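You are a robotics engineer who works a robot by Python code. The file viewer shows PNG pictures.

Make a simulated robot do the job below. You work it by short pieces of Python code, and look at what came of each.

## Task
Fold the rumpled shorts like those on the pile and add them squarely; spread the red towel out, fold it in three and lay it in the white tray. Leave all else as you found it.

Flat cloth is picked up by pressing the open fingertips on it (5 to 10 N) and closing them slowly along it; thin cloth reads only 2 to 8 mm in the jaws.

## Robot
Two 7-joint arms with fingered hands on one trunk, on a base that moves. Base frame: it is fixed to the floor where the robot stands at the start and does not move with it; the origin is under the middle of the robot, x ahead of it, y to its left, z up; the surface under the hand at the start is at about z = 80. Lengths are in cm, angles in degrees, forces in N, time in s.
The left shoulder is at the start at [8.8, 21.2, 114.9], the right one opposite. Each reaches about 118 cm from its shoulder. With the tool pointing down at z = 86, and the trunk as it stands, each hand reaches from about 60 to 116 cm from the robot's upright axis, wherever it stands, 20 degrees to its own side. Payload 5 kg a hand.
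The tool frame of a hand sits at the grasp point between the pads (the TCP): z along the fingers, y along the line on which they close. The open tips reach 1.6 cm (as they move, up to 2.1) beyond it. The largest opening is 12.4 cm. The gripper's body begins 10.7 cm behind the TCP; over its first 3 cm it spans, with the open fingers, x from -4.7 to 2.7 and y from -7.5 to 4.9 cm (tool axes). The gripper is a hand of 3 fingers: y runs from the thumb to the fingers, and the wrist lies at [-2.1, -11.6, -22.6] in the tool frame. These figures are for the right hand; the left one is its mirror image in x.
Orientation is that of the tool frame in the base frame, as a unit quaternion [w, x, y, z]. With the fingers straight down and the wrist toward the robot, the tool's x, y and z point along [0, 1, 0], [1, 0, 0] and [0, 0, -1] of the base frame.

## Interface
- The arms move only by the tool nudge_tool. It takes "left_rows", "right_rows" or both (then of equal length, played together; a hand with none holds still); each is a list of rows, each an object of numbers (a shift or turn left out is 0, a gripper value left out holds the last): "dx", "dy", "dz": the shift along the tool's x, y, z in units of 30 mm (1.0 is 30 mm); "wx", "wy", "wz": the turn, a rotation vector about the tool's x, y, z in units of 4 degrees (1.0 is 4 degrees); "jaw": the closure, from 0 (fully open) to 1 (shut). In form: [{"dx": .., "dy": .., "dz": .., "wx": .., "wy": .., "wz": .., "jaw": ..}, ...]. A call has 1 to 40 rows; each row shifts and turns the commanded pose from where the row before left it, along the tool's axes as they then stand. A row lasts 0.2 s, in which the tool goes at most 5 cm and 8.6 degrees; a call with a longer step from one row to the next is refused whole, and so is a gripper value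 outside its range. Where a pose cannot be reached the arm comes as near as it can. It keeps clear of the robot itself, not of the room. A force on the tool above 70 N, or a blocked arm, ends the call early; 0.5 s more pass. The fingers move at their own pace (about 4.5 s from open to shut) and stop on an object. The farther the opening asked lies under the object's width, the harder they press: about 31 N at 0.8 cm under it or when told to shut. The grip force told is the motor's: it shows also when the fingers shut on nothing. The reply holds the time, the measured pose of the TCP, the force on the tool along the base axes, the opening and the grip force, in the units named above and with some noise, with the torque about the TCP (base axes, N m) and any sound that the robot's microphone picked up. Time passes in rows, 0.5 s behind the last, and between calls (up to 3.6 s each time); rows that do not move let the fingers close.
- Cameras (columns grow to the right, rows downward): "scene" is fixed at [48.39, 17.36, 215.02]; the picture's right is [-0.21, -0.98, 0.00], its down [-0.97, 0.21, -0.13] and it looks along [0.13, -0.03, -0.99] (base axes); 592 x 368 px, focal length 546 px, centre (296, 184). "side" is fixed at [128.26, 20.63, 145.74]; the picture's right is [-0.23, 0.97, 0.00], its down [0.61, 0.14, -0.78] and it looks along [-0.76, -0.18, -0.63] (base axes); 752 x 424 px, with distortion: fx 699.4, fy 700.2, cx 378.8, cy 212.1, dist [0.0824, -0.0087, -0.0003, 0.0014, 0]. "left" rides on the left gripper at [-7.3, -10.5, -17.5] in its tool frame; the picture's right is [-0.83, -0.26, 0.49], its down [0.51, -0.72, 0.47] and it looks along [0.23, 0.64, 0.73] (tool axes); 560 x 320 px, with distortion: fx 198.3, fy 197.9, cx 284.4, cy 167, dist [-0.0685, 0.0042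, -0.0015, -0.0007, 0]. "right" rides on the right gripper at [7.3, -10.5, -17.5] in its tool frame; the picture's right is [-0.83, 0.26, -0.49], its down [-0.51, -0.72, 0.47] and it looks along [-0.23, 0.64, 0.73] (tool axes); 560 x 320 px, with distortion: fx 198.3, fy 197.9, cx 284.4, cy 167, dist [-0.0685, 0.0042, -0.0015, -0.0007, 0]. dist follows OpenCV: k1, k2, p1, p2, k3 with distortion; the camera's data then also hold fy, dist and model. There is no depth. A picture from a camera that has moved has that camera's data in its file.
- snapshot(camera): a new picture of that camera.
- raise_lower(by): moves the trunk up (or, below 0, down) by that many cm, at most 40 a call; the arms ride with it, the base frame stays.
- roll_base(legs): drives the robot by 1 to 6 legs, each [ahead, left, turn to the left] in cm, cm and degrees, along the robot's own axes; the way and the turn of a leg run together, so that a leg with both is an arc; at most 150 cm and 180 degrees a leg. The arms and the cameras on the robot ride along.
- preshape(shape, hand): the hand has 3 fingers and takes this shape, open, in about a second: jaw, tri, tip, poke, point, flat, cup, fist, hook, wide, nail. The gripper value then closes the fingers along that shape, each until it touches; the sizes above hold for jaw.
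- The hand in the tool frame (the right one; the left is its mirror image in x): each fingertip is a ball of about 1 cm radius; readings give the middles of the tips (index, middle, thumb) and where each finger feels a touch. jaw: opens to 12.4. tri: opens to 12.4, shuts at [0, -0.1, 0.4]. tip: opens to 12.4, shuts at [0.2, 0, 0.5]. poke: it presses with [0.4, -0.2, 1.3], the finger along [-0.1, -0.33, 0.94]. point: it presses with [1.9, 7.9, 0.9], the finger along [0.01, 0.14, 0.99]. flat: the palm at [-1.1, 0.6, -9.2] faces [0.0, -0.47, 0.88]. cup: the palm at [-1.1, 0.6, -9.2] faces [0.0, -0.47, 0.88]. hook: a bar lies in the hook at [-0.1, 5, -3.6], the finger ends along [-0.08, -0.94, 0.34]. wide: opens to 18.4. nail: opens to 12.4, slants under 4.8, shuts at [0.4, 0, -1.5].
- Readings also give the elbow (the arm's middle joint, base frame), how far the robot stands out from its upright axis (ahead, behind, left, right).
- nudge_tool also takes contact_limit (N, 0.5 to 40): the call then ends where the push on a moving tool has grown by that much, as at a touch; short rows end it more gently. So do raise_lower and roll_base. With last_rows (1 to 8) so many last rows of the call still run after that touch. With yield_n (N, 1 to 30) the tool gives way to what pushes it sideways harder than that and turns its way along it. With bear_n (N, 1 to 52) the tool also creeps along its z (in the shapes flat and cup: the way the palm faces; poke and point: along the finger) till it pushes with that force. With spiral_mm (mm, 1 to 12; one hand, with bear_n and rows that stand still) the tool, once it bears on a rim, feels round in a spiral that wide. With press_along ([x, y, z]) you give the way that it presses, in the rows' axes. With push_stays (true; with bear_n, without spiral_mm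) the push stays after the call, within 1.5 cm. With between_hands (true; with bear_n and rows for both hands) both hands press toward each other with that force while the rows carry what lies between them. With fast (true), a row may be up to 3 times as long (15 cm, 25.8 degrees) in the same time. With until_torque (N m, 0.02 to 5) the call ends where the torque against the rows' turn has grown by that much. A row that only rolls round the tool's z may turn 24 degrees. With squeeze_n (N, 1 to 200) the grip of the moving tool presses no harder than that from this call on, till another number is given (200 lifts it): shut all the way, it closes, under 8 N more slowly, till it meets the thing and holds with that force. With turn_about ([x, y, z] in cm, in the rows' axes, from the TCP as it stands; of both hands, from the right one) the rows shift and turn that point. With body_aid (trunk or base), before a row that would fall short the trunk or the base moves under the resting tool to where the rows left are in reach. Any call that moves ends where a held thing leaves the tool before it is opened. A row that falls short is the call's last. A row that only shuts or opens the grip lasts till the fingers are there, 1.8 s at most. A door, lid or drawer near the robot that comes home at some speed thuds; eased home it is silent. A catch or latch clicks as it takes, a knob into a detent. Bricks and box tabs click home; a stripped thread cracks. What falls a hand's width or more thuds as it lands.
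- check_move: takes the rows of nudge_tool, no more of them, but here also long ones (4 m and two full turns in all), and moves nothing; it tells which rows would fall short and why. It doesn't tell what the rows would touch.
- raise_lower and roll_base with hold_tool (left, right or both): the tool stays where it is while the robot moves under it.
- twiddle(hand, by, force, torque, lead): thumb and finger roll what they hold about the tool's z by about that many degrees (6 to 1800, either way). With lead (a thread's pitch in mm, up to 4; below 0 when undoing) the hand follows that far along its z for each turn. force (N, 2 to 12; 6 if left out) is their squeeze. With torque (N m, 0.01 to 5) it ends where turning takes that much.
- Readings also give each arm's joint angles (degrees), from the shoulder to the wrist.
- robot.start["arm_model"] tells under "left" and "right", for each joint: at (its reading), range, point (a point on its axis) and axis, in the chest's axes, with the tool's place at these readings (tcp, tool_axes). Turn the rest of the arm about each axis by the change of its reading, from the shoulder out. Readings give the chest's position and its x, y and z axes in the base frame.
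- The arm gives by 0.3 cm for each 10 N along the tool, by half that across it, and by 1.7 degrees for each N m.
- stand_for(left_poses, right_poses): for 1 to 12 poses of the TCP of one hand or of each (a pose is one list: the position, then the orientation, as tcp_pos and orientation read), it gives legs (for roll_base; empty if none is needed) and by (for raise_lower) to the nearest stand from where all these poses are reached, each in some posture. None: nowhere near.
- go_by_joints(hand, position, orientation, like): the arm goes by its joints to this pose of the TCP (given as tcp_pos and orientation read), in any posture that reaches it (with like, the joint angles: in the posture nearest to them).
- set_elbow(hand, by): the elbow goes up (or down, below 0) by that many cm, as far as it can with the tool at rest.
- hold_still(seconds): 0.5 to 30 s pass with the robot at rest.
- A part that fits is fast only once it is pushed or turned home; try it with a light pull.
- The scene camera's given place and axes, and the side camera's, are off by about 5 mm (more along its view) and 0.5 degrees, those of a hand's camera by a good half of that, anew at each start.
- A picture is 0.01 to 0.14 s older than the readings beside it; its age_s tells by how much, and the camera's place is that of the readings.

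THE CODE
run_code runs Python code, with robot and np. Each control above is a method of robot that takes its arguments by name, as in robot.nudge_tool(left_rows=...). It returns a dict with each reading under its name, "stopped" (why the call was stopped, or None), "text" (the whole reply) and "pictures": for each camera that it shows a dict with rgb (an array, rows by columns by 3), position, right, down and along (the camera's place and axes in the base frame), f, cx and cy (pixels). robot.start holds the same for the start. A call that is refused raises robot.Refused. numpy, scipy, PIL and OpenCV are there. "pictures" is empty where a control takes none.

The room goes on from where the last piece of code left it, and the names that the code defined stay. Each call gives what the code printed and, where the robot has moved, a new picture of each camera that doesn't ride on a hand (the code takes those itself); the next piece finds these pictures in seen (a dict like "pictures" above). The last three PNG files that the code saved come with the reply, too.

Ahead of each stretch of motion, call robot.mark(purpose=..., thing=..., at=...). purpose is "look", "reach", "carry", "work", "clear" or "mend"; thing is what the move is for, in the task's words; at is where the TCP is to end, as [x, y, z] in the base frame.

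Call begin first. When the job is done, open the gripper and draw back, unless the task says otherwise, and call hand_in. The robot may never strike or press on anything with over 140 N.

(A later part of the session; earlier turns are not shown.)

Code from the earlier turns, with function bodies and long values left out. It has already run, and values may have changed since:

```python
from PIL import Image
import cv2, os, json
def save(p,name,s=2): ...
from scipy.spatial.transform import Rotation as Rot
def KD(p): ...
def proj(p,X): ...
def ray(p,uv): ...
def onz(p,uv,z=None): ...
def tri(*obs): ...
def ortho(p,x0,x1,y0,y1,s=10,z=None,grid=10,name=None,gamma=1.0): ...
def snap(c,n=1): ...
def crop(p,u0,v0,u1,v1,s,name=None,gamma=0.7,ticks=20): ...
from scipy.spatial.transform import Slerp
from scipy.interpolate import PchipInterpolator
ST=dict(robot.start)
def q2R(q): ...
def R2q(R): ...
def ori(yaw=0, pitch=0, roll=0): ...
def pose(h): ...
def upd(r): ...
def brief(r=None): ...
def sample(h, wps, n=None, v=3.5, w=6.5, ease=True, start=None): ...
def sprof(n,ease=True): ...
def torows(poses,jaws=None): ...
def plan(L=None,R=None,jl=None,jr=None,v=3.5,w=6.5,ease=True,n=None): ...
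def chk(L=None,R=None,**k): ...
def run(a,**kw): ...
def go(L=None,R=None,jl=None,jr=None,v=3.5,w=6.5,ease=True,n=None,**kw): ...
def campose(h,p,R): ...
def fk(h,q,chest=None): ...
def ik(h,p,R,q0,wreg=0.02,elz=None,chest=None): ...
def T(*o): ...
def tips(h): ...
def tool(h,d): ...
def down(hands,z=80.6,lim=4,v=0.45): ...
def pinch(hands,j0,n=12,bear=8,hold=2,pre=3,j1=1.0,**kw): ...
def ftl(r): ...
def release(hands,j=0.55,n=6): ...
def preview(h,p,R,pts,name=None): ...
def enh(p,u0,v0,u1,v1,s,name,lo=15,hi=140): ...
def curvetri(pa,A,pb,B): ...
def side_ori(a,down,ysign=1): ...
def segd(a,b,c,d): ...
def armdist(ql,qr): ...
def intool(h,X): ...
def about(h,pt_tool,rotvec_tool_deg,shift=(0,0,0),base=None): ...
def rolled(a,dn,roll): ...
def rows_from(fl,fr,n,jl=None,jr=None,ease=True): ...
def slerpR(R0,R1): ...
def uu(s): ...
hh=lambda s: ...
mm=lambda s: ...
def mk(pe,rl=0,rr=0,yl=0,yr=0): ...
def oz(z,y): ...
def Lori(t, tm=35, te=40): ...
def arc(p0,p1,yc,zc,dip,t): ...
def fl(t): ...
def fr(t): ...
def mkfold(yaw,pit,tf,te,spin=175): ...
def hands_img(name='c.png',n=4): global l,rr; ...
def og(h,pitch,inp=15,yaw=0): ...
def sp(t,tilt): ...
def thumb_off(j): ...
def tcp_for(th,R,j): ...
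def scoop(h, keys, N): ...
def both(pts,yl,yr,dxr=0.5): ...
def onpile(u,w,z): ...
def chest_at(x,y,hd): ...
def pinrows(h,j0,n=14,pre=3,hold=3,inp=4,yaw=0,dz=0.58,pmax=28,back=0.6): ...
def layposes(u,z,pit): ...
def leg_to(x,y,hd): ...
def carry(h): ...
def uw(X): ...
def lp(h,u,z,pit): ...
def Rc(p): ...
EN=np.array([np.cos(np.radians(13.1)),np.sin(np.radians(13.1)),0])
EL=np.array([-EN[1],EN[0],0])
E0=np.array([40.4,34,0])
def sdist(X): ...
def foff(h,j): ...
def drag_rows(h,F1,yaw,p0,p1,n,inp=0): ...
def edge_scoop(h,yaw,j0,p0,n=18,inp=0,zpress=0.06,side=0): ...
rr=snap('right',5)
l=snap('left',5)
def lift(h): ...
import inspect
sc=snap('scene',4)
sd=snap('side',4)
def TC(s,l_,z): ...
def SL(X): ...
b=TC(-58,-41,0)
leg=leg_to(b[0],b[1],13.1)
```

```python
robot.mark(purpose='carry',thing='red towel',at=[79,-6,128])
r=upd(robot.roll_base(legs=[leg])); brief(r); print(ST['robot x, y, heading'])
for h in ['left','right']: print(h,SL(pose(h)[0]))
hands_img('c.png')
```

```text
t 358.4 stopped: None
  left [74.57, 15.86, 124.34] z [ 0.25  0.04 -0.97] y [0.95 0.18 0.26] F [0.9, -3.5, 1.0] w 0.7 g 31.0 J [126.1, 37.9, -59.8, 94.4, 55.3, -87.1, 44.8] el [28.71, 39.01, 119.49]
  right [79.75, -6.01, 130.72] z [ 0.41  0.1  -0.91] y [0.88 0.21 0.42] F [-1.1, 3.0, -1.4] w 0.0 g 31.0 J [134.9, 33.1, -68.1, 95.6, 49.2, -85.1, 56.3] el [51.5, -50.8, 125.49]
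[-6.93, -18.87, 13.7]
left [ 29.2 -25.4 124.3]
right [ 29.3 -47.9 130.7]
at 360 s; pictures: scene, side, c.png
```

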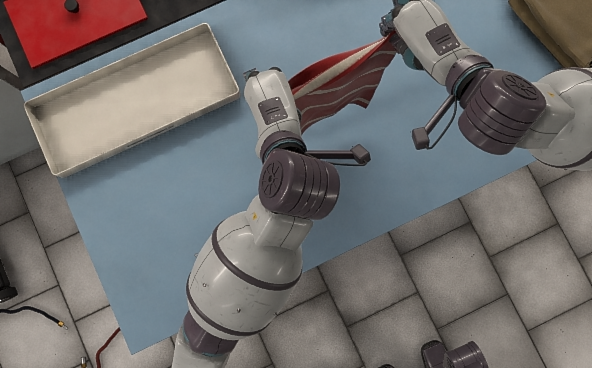

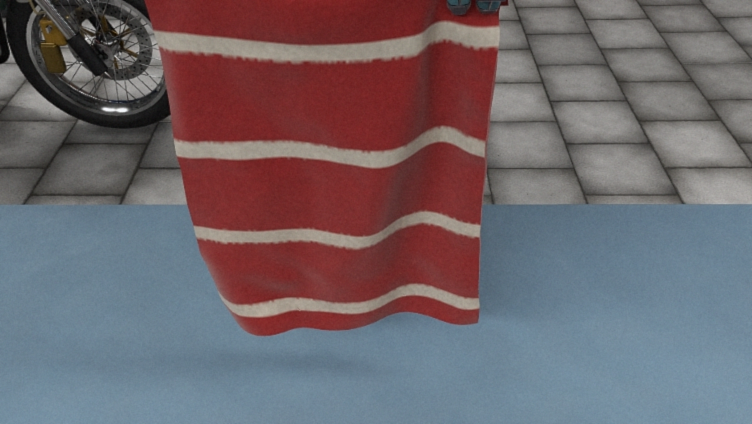

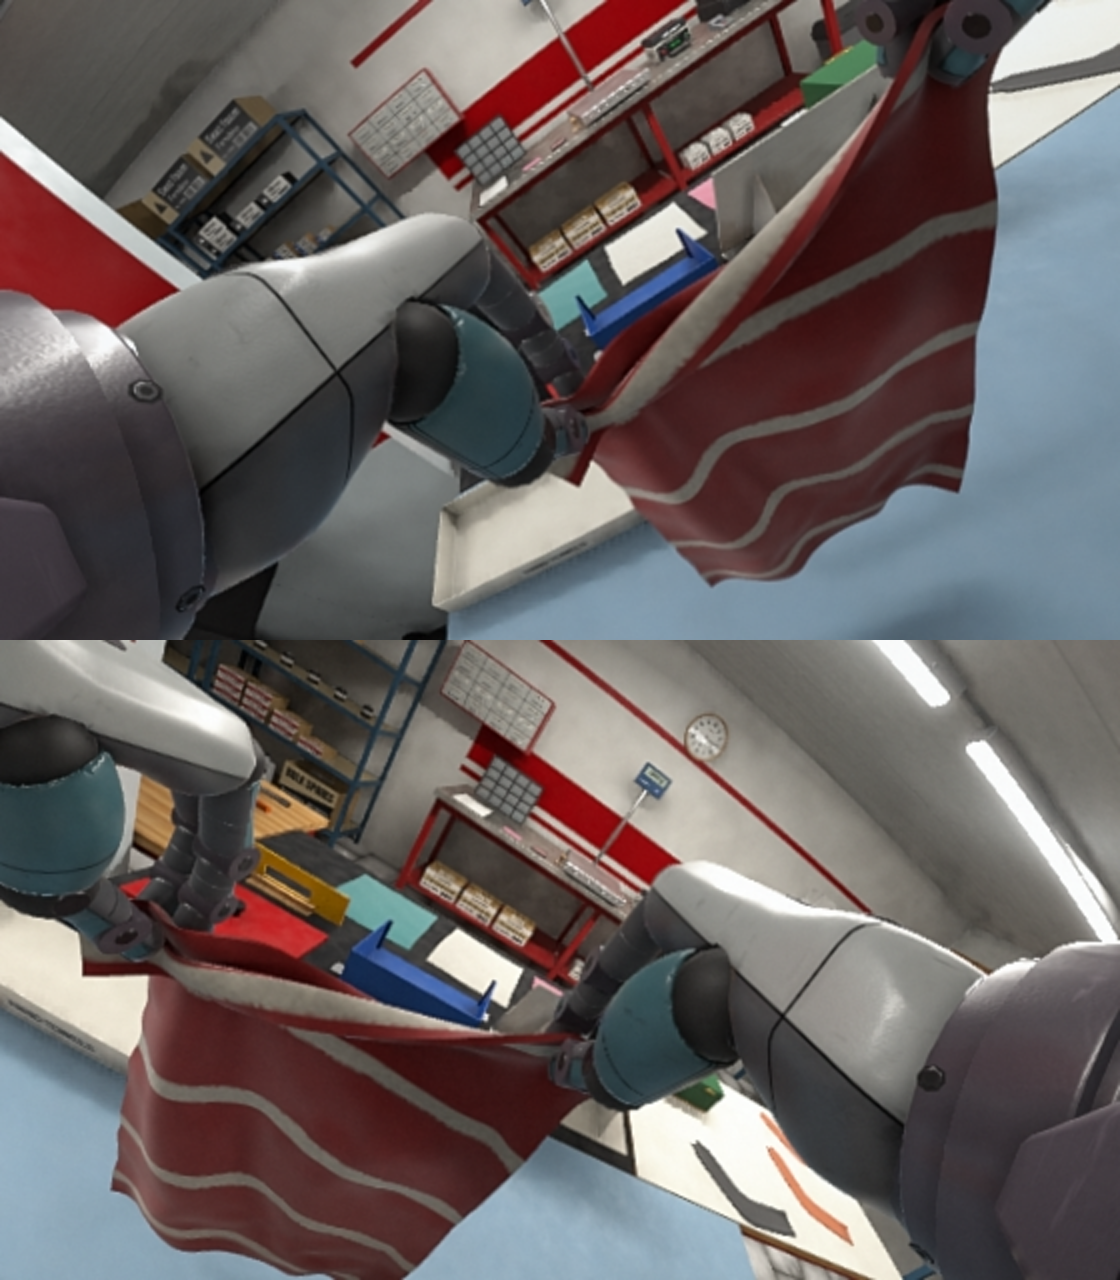

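```python
YW=13.1
Lw=[(TC(44,-29.5,122.5),ori(YW,15)),(TC(52.5,-30.5,118.3),ori(YW,15)),(TC(44,-30.5,110.7),ori(YW,15)),(TC(26,-30.5,95.2),ori(YW,12)),(TC(14,-30.5,84.2),ori(YW,10)),(TC(10.8,-30.5,82.3),ori(YW,10))]
Rw=[(TC(44,-51.4,130.0),ori(YW,25)),(TC(52.5,-52.3,126.3),ori(YW,25)),(TC(42.5,-52.3,117.3),ori(YW,25)),(TC(21.0,-52.3,98.3),ori(YW,29)),(TC(6.6,-52.3,85.0),ori(YW,34)),(TC(2.9,-52.3,82.7),ori(YW,35))]
def syncpath(Lw,Rw,v=2.6):
    # both hands pass their waypoints at the same time
    c=[];
    PL=[pose('left')[0]]+[np.array(p) for p,_ in Lw]; PR=[pose('right')[0]]+[np.array(p) for p,_ in Rw]
    RL=[pose('left')[1]]+[R for _,R in Lw]; RR=[pose('right')[1]]+[R for _,R in Rw]
    for i in range(len(Lw)):
        c.append(max(np.linalg.norm(PL[i+1]-PL[i])/v,np.linalg.norm(PR[i+1]-PR[i])/v,np.degrees(Rot.from_matrix(RL[i].T@RL[i+1]).magnitude())/6,np.degrees(Rot.from_matrix(RR[i].T@RR[i+1]).magnitude())/6,1e-3))
    t=np.r_[0,np.cumsum(c)]; tt=t/t[-1]
    def mk(P,Rs):
        fp=PchipInterpolator(tt,np.array(P)); fr=Slerp(tt,Rot.from_matrix(np.array(Rs))); return lambda s:(fp(s),fr(np.clip(s,0,1)).as_matrix())
    return mk(PL,RL),mk(PR,RR),int(np.ceil(t[-1]+1.6)),tt
fl,fr,n,tt=syncpath(Lw,Rw); print(n,tt)
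a=rows_from(fl,fr,min(n,40))
print([round(float(np.linalg.norm(fl(s)[0]-fr(s)[0])),1) for s in np.linspace(0,1,12)])
print(robot.check_move(**a)['text'])
```

```text
37 [0.         0.17000974 0.27462336 0.42225161 0.73709608 0.95219445
 1.        ]
max step 3.16 max turn 0.66
[23.4, 23.0, 23.2, 23.2, 23.0, 22.8, 22.6, 22.5, 22.6, 22.7, 22.9, 23.2]
every row is in reach
left fingertips at the last pose, as now bent (base frame): [[59.4, 6.4, 82.1], [58.8, 8.6, 82.1], [57.0, 6.8, 82.0]]
right fingertips at the last pose, as now bent (base frame): [[56.0, -15.3, 82.8], [56.4, -17.6, 83.1], [54.8, -16.5, 82.2]]
at 360 s; pictures: scene, side
```

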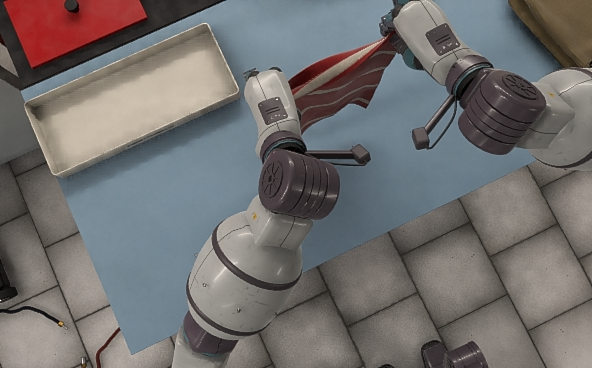

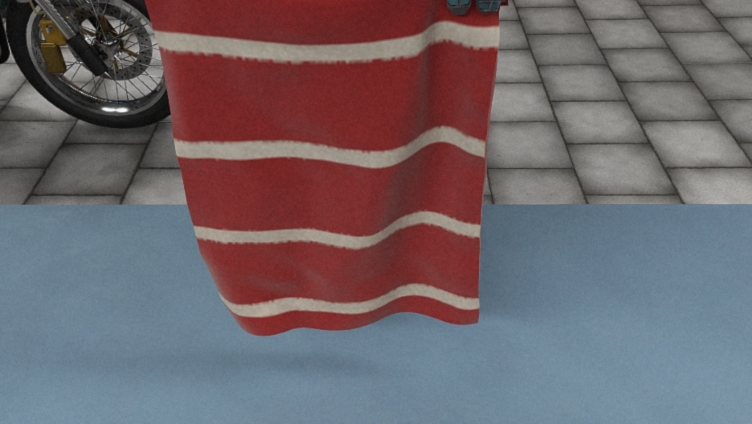

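```python
robot.mark(purpose='work',thing='red towel (spread it out)',at=list(map(float,Rw[-1][0].round(1))))
r=run(a); brief(r)
for h in ['left','right']: print(h,SL(pose(h)[0]),SL(tips(h)).tolist())
sd=snap('side',4); sc=snap('scene',4)
def torth(p,s0,s1,l0,l1,k=14,z=80.6,name=None,grid=5,gamma=1.0):
    H=int((s1-s0)*k);W=int((l1-l0)*k)
    ss=s1-(np.arange(H)+.5)/k; ls=l1-(np.arange(W)+.5)/k
    S=np.repeat(ss,W);Lq=np.tile(ls,H)
    X=np.c_[np.array(E0[:2])+S[:,None]*np.array(EN[:2])+Lq[:,None]*np.array(EL[:2]),np.full(H*W,z)]
    uv=proj(p,X).astype(np.float32)
    im=cv2.remap(p['rgb'],uv[:,0].reshape(H,W),uv[:,1].reshape(H,W),cv2.INTER_CUBIC)
    if gamma!=1: im=(255*(im/255.)**gamma).astype(np.uint8)
    ov=im.copy()
    for x in range(int(np.ceil(s0/grid))*grid,int(s1)+1,grid): cv2.line(ov,(0,int((s1-x)*k)),(W,int((s1-x)*k)),(255,255,0),1)
    for y in range(int(np.ceil(l0/grid))*grid,int(l1)+1,grid): cv2.line(ov,(int((l1-y)*k),0),(int((l1-y)*k),H),(255,255,0),1)
    im=cv2.addWeighted(im,.78,ov,.22,0)
    for x in range(int(np.ceil(s0/grid))*grid,int(s1)+1,grid): cv2.putText(im,str(x),(2,int((s1-x)*k)-2),0,.45,(255,255,0),1)
    for y in range(int(np.ceil(l0/grid))*grid,int(l1)+1,grid): cv2.putText(im,str(y),(int((l1-y)*k)+2,12),0,.45,(255,255,0),1)
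    if name: Image.fromarray(im).save(name)
    return im
def both(s0=-6,s1=54,l0=-63,l1=-19,k=14,z=80.6,name='a.png'):
    Image.fromarray(np.hstack([torth(sc,s0,s1,l0,l1,k,z),torth(sd,s0,s1,l0,l1,k,z)])).save(name)
both(); hands_img('c.png')
```

```text
t 367.5 stopped: None
  left [57.8, 6.75, 82.3] z [ 0.16  0.04 -0.99] y [0.96 0.22 0.17] F [0.6, -1.6, 0.6] w 0.68 g 30.7 J [93.7, 47.4, -74.9, 127.0, 25.1, -83.8, 75.7] el [19.03, 42.81, 99.19]
  right [55.1, -16.26, 82.78] z [ 0.55  0.13 -0.82] y [0.8  0.18 0.57] F [0.5, 2.0, -0.2] w 0.0 g 30.7 J [88.6, 54.0, -90.5, 141.9, -16.3, -88.4, 91.2] el [39.99, -67.2, 97.9]
left [ 10.8 -30.5  82.3] [[12.2, -31.2, 82.2], [12.1, -29.0, 82.2], [10.0, -30.3, 82.1]]
right [  2.9 -52.3  82.8] [[4.0, -51.5, 82.8], [3.9, -53.9, 83.1], [2.6, -52.4, 82.2]]
at 367 s; pictures: scene, side, a.png, c.png
```

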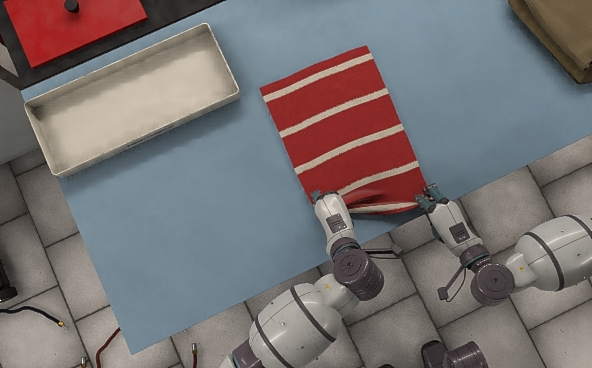

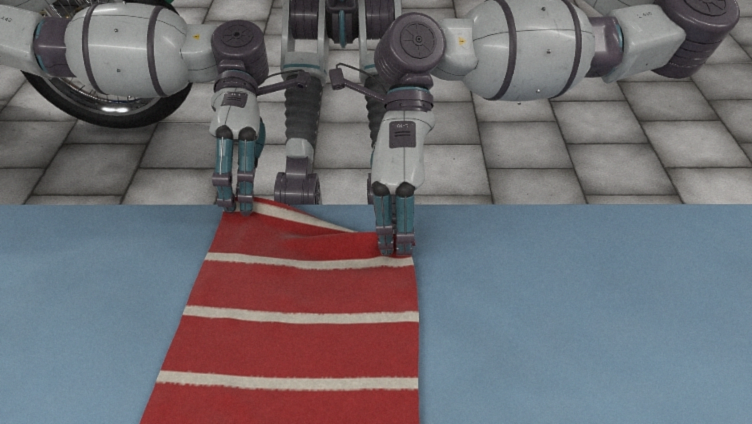

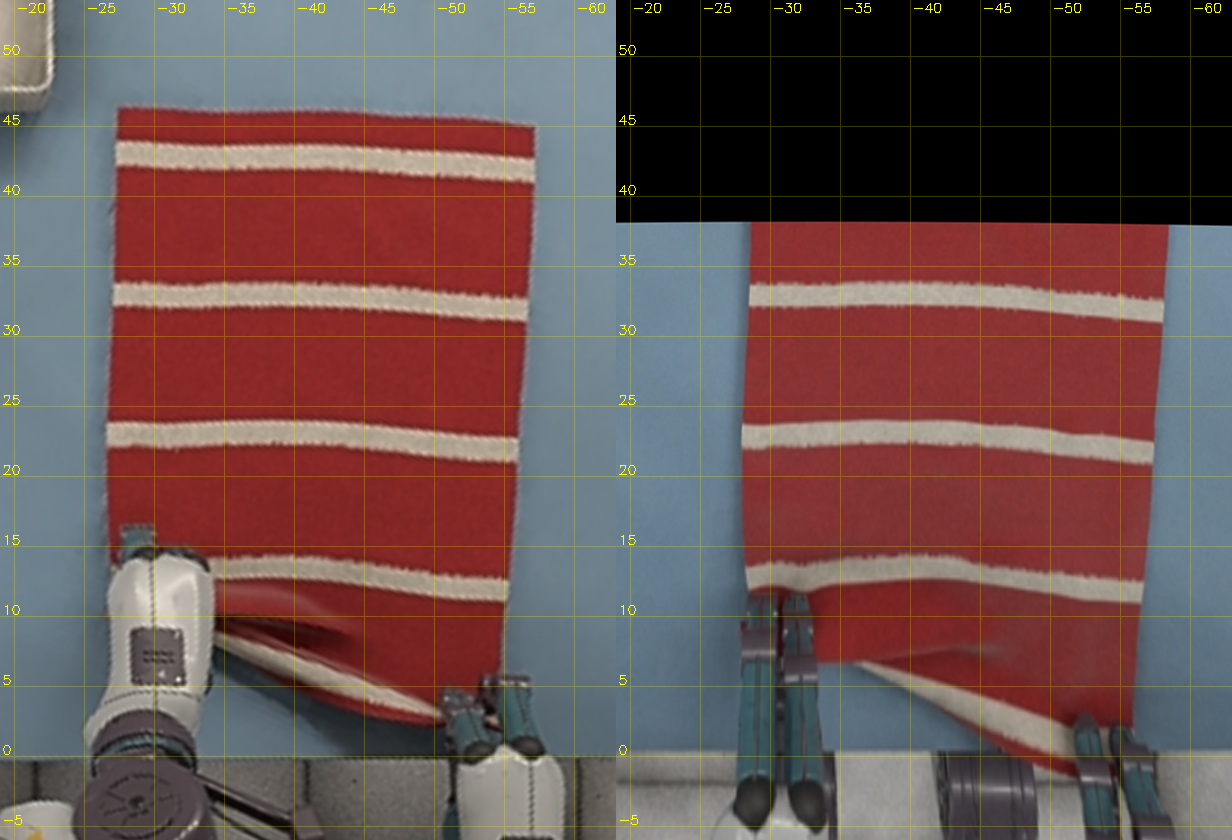

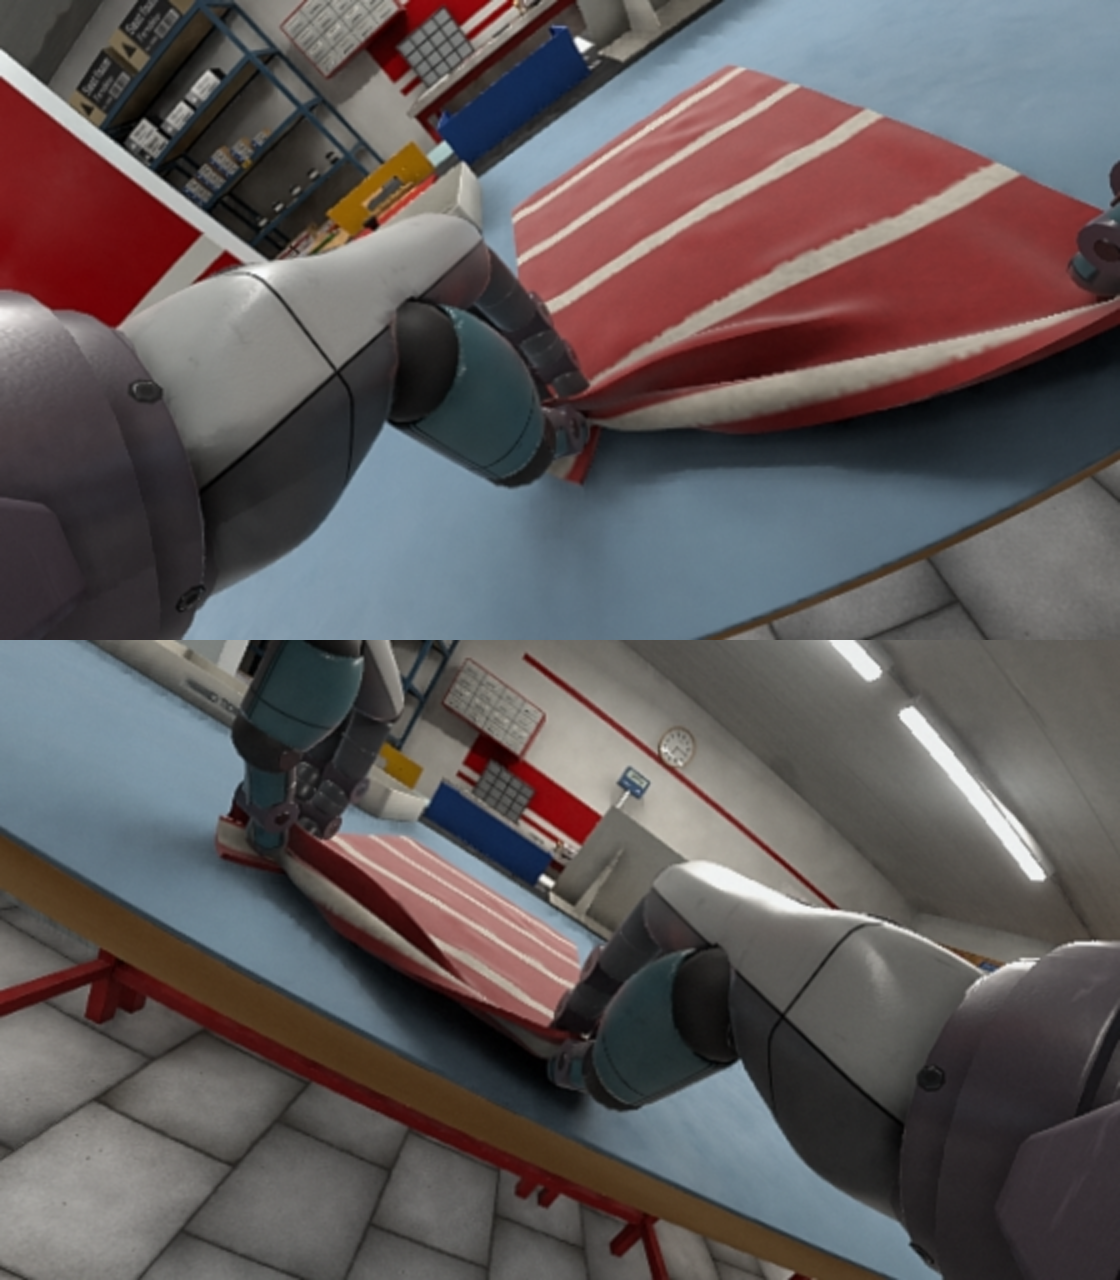

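```python
def thumb_path(h,th1,p0,p1,j0,j1,n,yaw=YW):
    p,R=pose(h); th0=p+R@thumb_off(j0); ps=[(p,R)]; js=[]
    for t in sprof(n,True)[1:]:
        j=j0+(j1-j0)*min(1,t*1.15); Rr=ori(yaw,p0+(p1-p0)*t); X=th0+(np.array(th1)-th0)*t
        ps.append((X-Rr@thumb_off(j),Rr)); js.append(float(j))
    return ps,js
ps,js=thumb_path('left',TC(2.6,-29.6,81.75),10,14,1.0,0.45,14)
rows=[{'jaw':1.0}]*2+torows(ps,js)
print(robot.check_move(left_rows=rows)['text'])
robot.mark(purpose='work',thing='red towel (draw the pleated corner flat)',at=list(map(float,ps[-1][0].round(1))))
r=upd(robot.nudge_tool(left_rows=rows,bear_n=3)); brief(r)
for h in ['left','right']: print(h,SL(pose(h)[0]),SL(tips(h)).tolist())
print([x for x in r['text'].split('\n') if 'touch' in x or 'bear' in x or 'push' in x])
sd=snap('side',4); sc=snap('scene',4); both(); hands_img('c.png')
```

```text
every row is in reach
left fingertips at the last pose, as now bent (base frame): [[55.3, 6.4, 83.2], [54.7, 8.5, 83.2], [52.9, 6.8, 82.9]]
t 371.2 stopped: None
  left [53.9, 6.84, 82.73] z [ 0.23  0.05 -0.97] y [0.95 0.22 0.23] F [1.8, 0.3, 8.6] w 7.07 g 0.0 J [90.7, 50.4, -75.0, 133.7, 18.8, -85.6, 78.4] el [16.31, 44.01, 98.5]
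  right [55.09, -16.28, 82.8] z [ 0.56  0.13 -0.82] y [0.8  0.19 0.58] F [0.0, 0.6, -0.3] w 0.0 g 30.9 J [88.5, 54.0, -90.6, 141.8, -16.8, -88.5, 91.0] el [39.98, -67.19, 97.79]
left [  7.  -29.5  82.7] [[11.4, -30.4, 83.3], [11.5, -27.9, 83.3], [2.3, -29.6, 81.2]]
right [  2.9 -52.3  82.8] [[4.0, -51.5, 82.8], [3.9, -53.9, 83.1], [2.6, -52.4, 82.2]]
[]
at 371 s; pictures: scene, side, a.png, c.png
```

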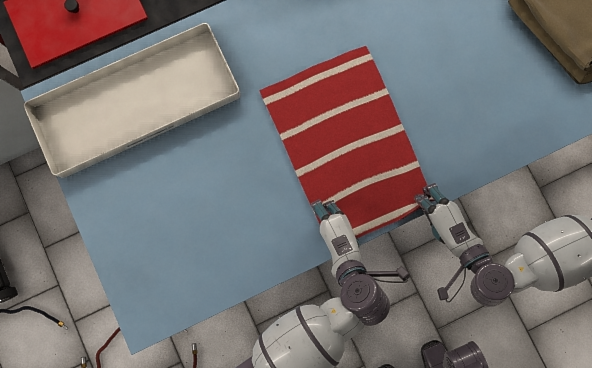

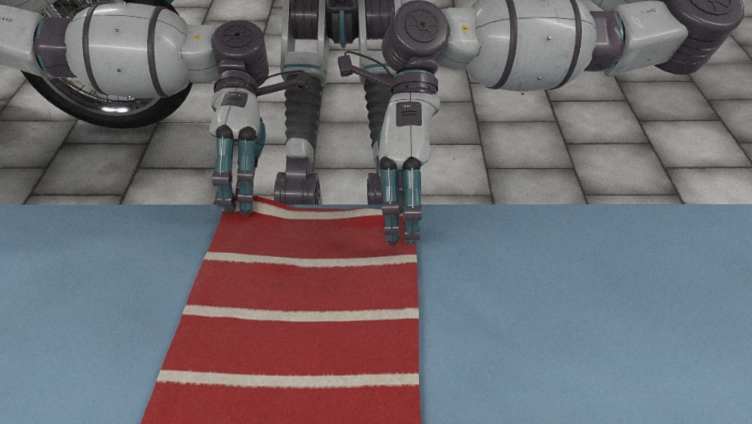

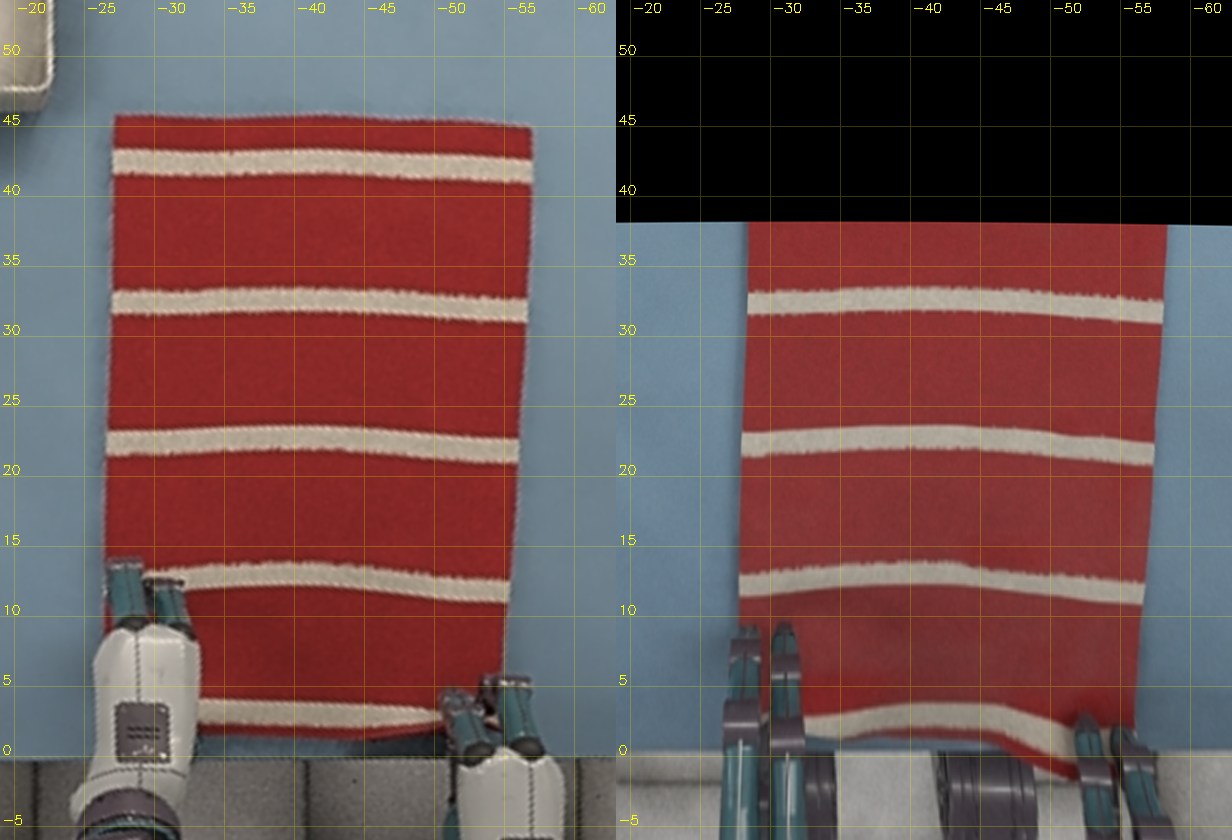

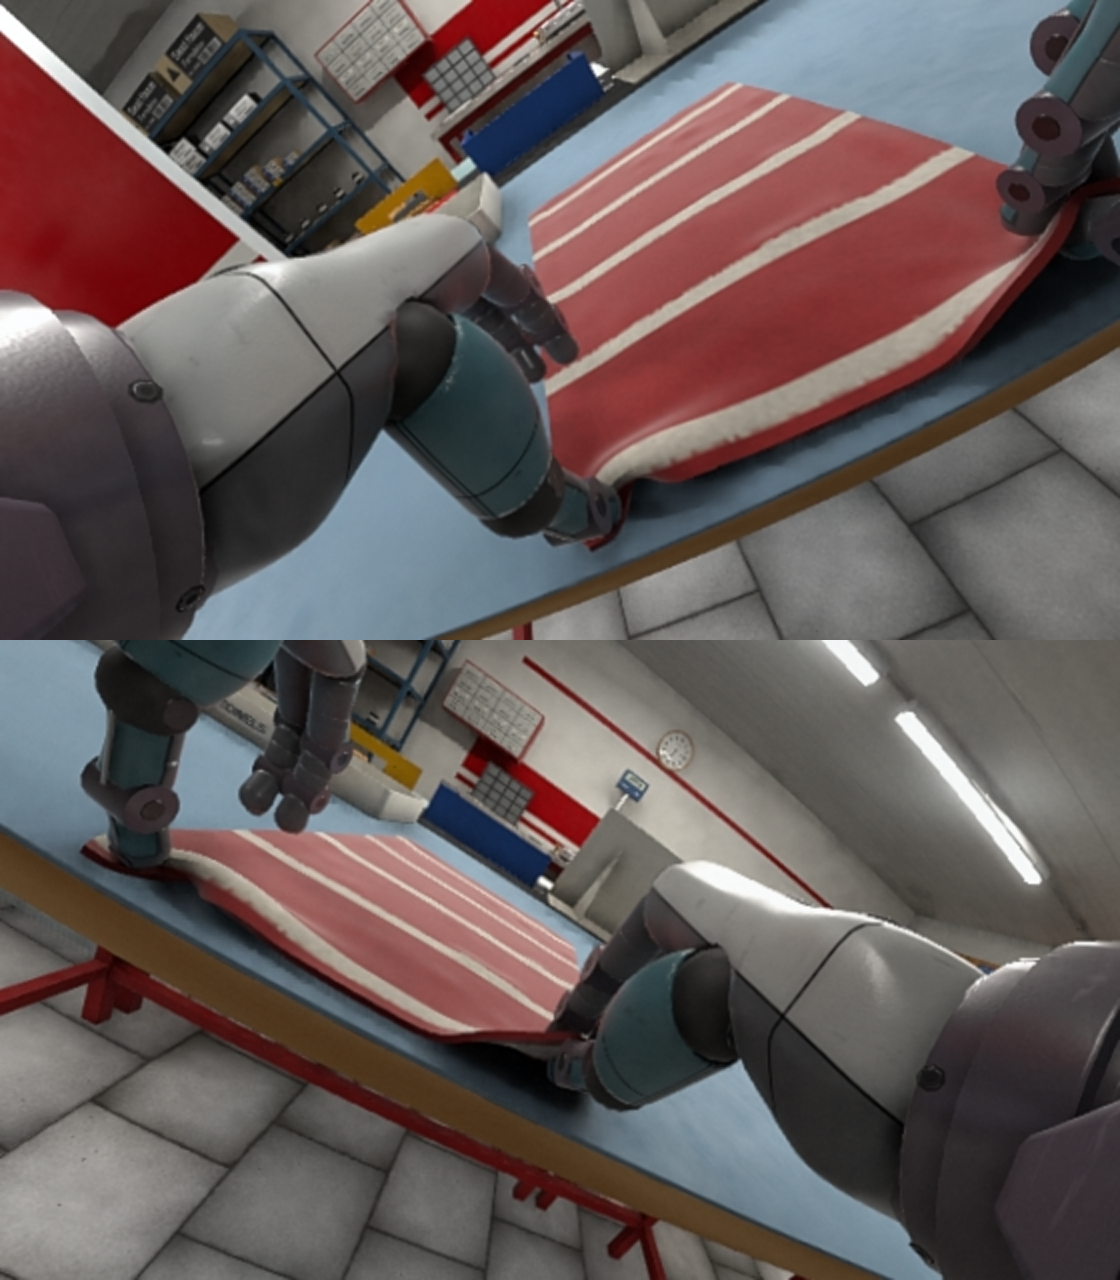

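```python
def tp(s,l_,z,p,j): R=ori(YW,p); return (TC(s,l_,z)-R@thumb_off(j),R)
Lw=[tp(2.0,-29.6,83.4,17,.45),tp(-1.6,-29.8,83.0,30,.42),tp(-2.9,-30,79.2,42,.4)]
Rw=[tp(1.2,-52.4,82.1,35,.75),tp(-1.8,-52.7,81.9,37,.52),tp(-2.9,-53,79.2,42,.4)]
fl,fr,n,tt=syncpath(Lw,Rw,v=0.9); print(n,tt)
jl=lambda s:float(np.interp(s,tt,[.45,.45,.42,.4])); jr=lambda s:float(np.interp(s,[0,tt[1]*.7,tt[2]*.85,.9],[.95,.75,.52,.4]))
a=rows_from(fl,fr,15,jl,jr); c=robot.check_move(**a); print(c['text'])
```

```text
13 [0.         0.25389908 0.64981334 1.        ]
max step 0.9 max turn 2.56
left hand would fall short: row 10, 11 (row 10: joint 4 at its end (1 is at the shoulder); short by 0.5 cm and 2.0 degrees; another posture of the arm reaches the last pose; with body_aid the robot looks for a place from which the rows are in reach)
right hand would fall short: row 8, 9 (row 8: joint 4 at its end (1 is at the shoulder); short by 0.5 cm and 0.0 degrees; another posture of the arm reaches the last pose; with body_aid the robot looks for a place from which the rows are in reach)
left fingertips at the last pose, as now bent (base frame): [[51.2, 4.8, 84.9], [50.6, 7.2, 84.9], [44.2, 4.1, 78.7]]
right fingertips at the last pose, as now bent (base frame): [[53.6, -16.6, 82.8], [54.0, -18.9, 83.1], [52.5, -17.7, 82.0]]
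at 371 s; pictures: scene, side
```

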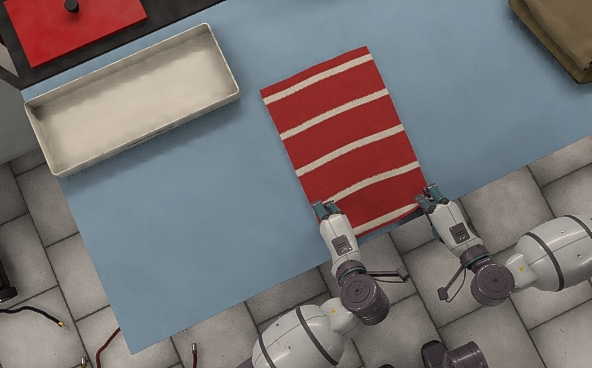

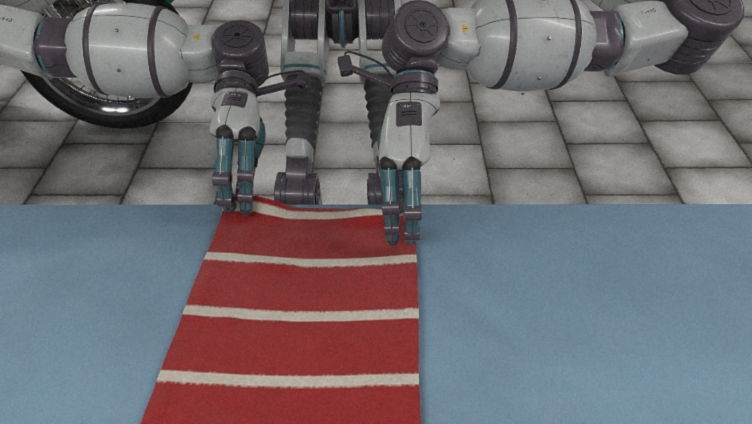

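```python
Lw=[tp(2.1,-29.6,83.0,24,.45),tp(-1.2,-29.6,82.3,43,.45),tp(-2.5,-29.8,78.6,49,.42)]
Rw=[tp(1.4,-52.5,81.8,40,.75),tp(-1.5,-52.9,81.3,47,.55),tp(-2.5,-53.2,78.6,49,.42)]
fl,fr,n,tt=syncpath(Lw,Rw,v=0.9); print(n,tt)
jl=lambda s:float(np.interp(s,tt,[.45,.45,.45,.42])); jr=lambda s:float(np.interp(s,[0,tt[1]*.7,tt[2]*.85,.9],[.95,.75,.55,.42]))
a=rows_from(fl,fr,15,jl,jr); c=robot.check_move(**a); print(c['text'])
for h,f,j in (('left',fl,jl),('right',fr,jr)):
    q=ST[h+'_joint angles']
    for s in np.linspace(0,1,9):
        p,R=f(s); o=ik(h,p,R,q); q=o[0]; print(h,o[0],SL(p+R@thumb_off(j(s))),SL(p+R@foff(h,j(s))),o[3])
```

```text
14 [0.         0.25438838 0.65715723 1.        ]
max step 0.97 max turn 3.52
every row is in reach
left fingertips at the last pose, as now bent (base frame): [[50.7, 4.9, 85.0], [50.1, 7.3, 85.0], [44.5, 4.3, 78.0]]
right fingertips at the last pose, as now bent (base frame): [[53.5, -16.8, 82.6], [53.9, -19.1, 82.9], [52.5, -17.9, 81.7]]
left [ 91.  50. -75. 134.  19. -86.  78.] [  2.8 -29.5  81.2] [ 11.3 -29.2  83.3] [16. 44. 99.]
left [ 90.  51. -76. 136.  13. -86.  80.] [  2.6 -29.6  82.4] [ 10.9 -29.2  85.2] [16. 44. 98.]
left [ 89.  52. -77. 139.   6. -87.  81.] [  2.1 -29.6  83. ] [ 10.2 -29.2  86.5] [15. 44. 98.]
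left [ 87.  52. -79. 141.  -4. -87.  83.] [  1.3 -29.6  82.8] [  8.9 -29.3  87.2] [14. 44. 97.]
left [ 84.  53. -82. 143. -15. -88.  85.] [ -0.  -29.6  82.6] [  7.2 -29.2  87.7] [13. 44. 96.]
left [ 81.  53. -85. 144. -25. -89.  87.] [ -1.1 -29.6  82.4] [  5.6 -29.2  88.2] [11. 44. 95.]
left [ 80.  53. -87. 144. -32. -89.  88.] [ -1.7 -29.6  81.9] [  4.7 -29.3  88.1] [11. 44. 94.]
left [ 78.  53. -89. 143. -37. -89.  89.] [ -2.2 -29.7  80.5] [  4.  -29.4  87. ] [10. 44. 93.]
left [ 76.  53. -91. 141. -43. -89.  91.] [ -2.5 -29.8  78.6] [  3.6 -29.5  85.5] [10. 44. 92.]
right [ 88.  54. -91. 142. -17. -88.  91.] [  2.  -52.3  81.6] [  4.3 -52.7  83.1] [ 40. -67.  98.]
right [ 88.  54. -91. 142. -20. -89.  91.] [  1.6 -52.4  81.7] [  5.1 -52.7  84.3] [ 40. -67.  98.]
right [ 88.  54. -92. 142. -23. -89.  92.] [  1.2 -52.5  81.6] [  5.6 -52.8  85.2] [ 40. -67.  97.]
right [ 87.  54. -93. 142. -27. -89.  93.] [  0.6 -52.6  81.6] [  5.4 -53.   85.8] [ 39. -68.  97.]
right [ 86.  55. -94. 143. -31. -90.  93.] [ -0.6 -52.7  81.4] [  4.6 -53.1  86.4] [ 39. -68.  97.]
right [ 85.  55. -95. 144. -35. -91.  93.] [ -1.5 -52.9  81.2] [  4.  -53.2  86.9] [ 38. -68.  96.]
right [ 84.  55. -96. 143. -38. -91.  94.] [ -2.  -53.   80.8] [  3.8 -53.3  87. ] [ 38. -68.  96.]
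right [ 83.  55. -97. 143. -40. -91.  95.] [ -2.4 -53.1  79.8] [  3.7 -53.5  86.5] [ 38. -68.  96.]
right [ 83.  55. -98. 142. -42. -91.  96.] [ -2.5 -53.2  78.6] [  3.6 -53.6  85.5] [ 37. -68.  95.]
at 371 s; pictures: scene, side
```

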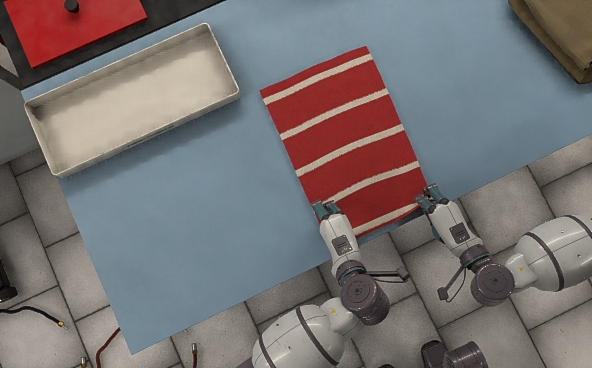

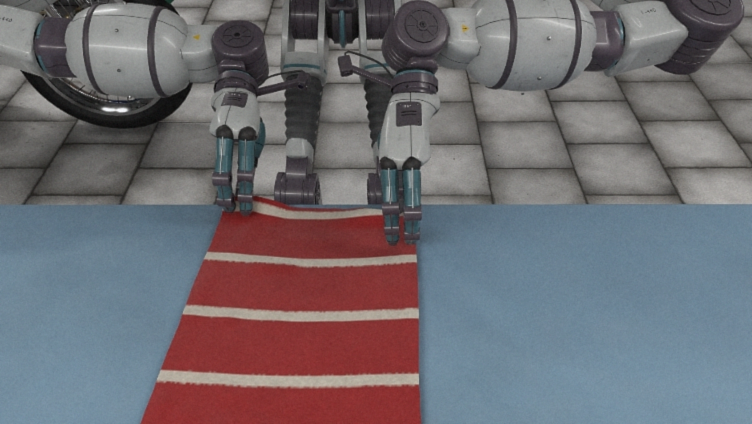

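```python
Rw=[tp(1.5,-52.5,82.0,41,.75),tp(-1.4,-52.9,81.6,49,.55),tp(-2.5,-53.2,78.6,49,.42)]
fl,fr,n,tt=syncpath(Lw,Rw,v=0.9)
a=rows_from(fl,fr,15,jl,jr); c=robot.check_move(**a); print(c['text'][:200])
robot.mark(purpose='clear',thing='red towel',at=list(map(float,Rw[-1][0].round(1))))
r=run(a); brief(r)
for h in ['left','right']: print(h,SL(pose(h)[0]),SL(tips(h)).tolist())
sd=snap('side',4); sc=snap('scene',4); both(); hands_img('c.png')
```

```text
max step 0.97 max turn 3.52
every row is in reach
left fingertips at the last pose, as now bent (base frame): [[50.7, 4.9, 85.0], [50.1, 7.3, 85.0], [44.5, 4.3, 78.0]]
right fingertips at the last pose, as now bent (base frame):
t 374.7 stopped: None
  left [47.3, 5.0, 81.96] z [ 0.74  0.17 -0.65] y [0.63 0.15 0.76] F [0.6, -0.6, 0.6] w 7.15 g 0.0 J [74.1, 52.7, -89.2, 140.4, -44.7, -87.5, 91.3] el [8.81, 43.4, 91.4]
  right [52.66, -17.74, 82.41] z [ 0.73  0.17 -0.66] y [0.64 0.15 0.75] F [-0.2, 1.2, -0.9] w 6.89 g 0.0 J [82.4, 55.1, -97.3, 141.7, -42.1, -90.5, 95.5] el [37.4, -68.4, 95.29]
left [  0.1 -29.8  82. ] [[3.4, -30.8, 85.0], [3.5, -28.2, 85.0], [-2.5, -29.8, 78.2]]
right [  0.2 -53.2  82.4] [[3.6, -52.3, 85.6], [3.7, -54.8, 85.6], [-2.5, -53.1, 78.7]]
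at 375 s; pictures: scene, side, a.png, c.png
```

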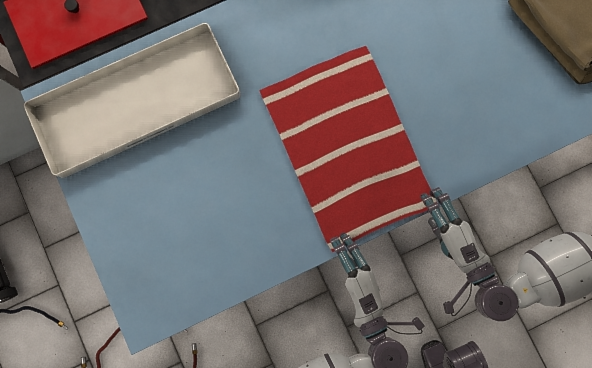

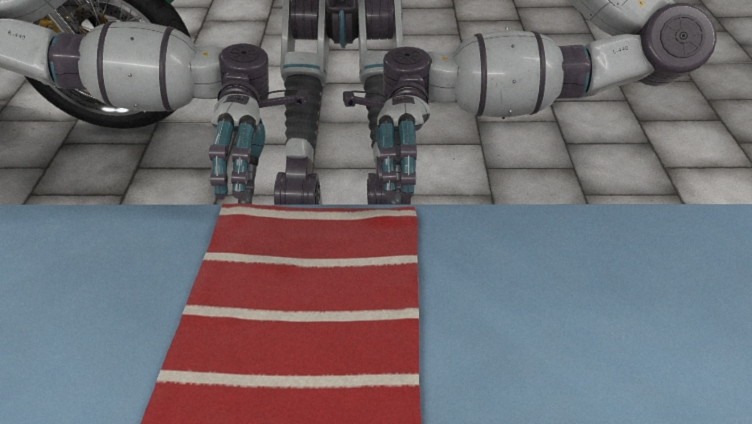

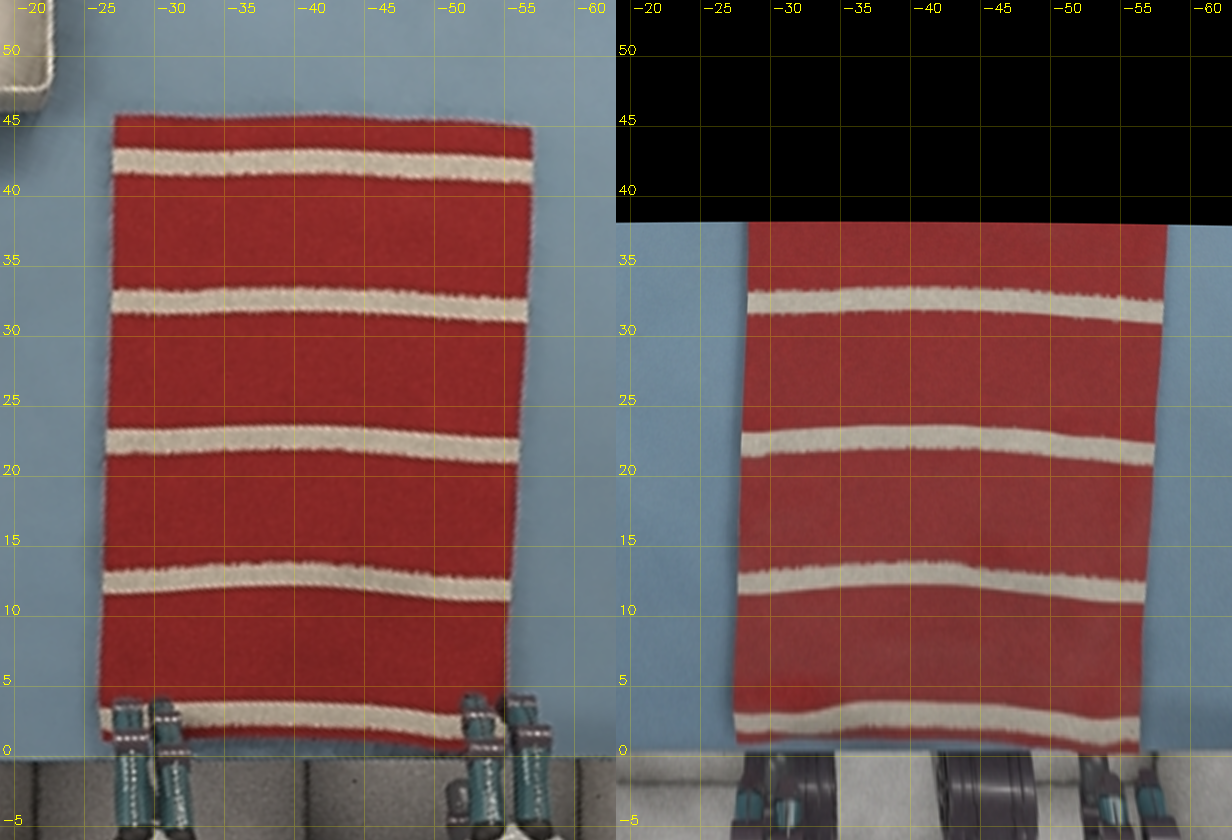

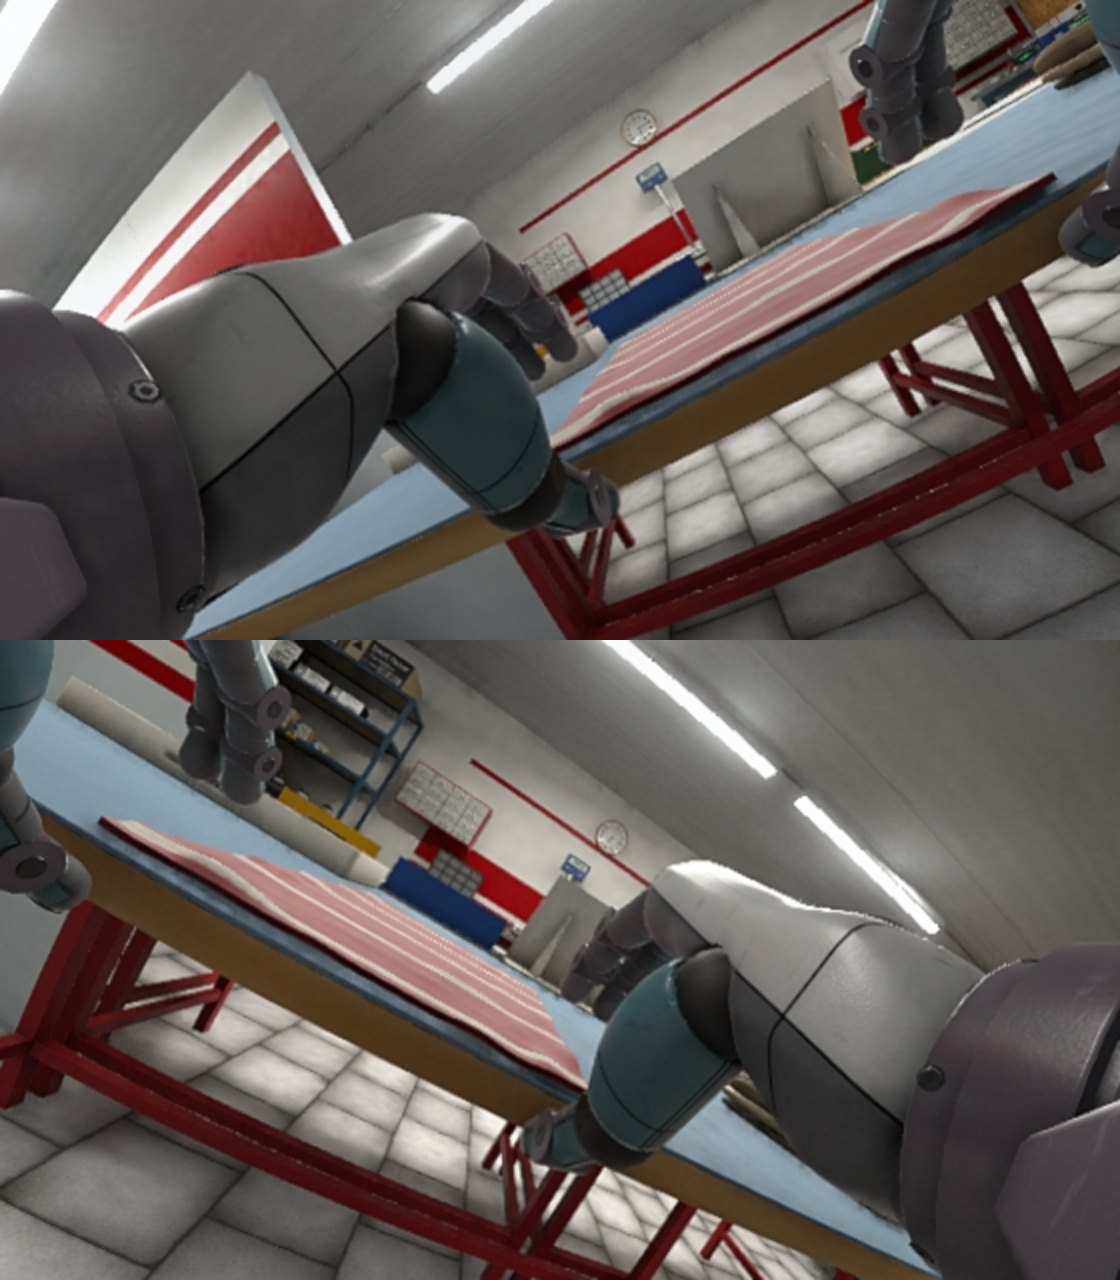

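```python
print('NL',SL(onz(rr,(50,90.5),80.6)),SL(T((rr,(50,90.5)),(sd,(416,210)))[0]))
print('NR',SL(onz(l,(527.5,88.5),80.6)),SL(T((l,(527.5,88.5)),(sd,(219,207)))[0]))
# overlay of the table's edge as I take it
def ov(p,lines):
    im=cv2.resize(p['rgb'],None,fx=2,fy=2,interpolation=cv2.INTER_CUBIC).copy()
    for X,c in lines:
        uv=proj(p,np.array(X))*2+0.5
        for u,v in uv:
            if 0<=u<im.shape[1] and 0<=v<im.shape[0]: cv2.circle(im,(int(u),int(v)),1,c,-1)
    return im
ls_=np.arange(-62,-20,1.)
lines=[([TC(0,x,80.3) for x in ls_],(0,255,0)),([TC(0,x,77.3) for x in ls_],(255,255,0))]
Image.fromarray(np.vstack([ov(l,lines),ov(rr,lines)])).save('c.png')
```

```text
NL [  1.6 -27.5  80.6] [  1.7 -27.4  80.6]
NR [ -1.6 -53.7  80.6] [  1.  -56.5  80.2]
at 375 s; pictures: c.png
```

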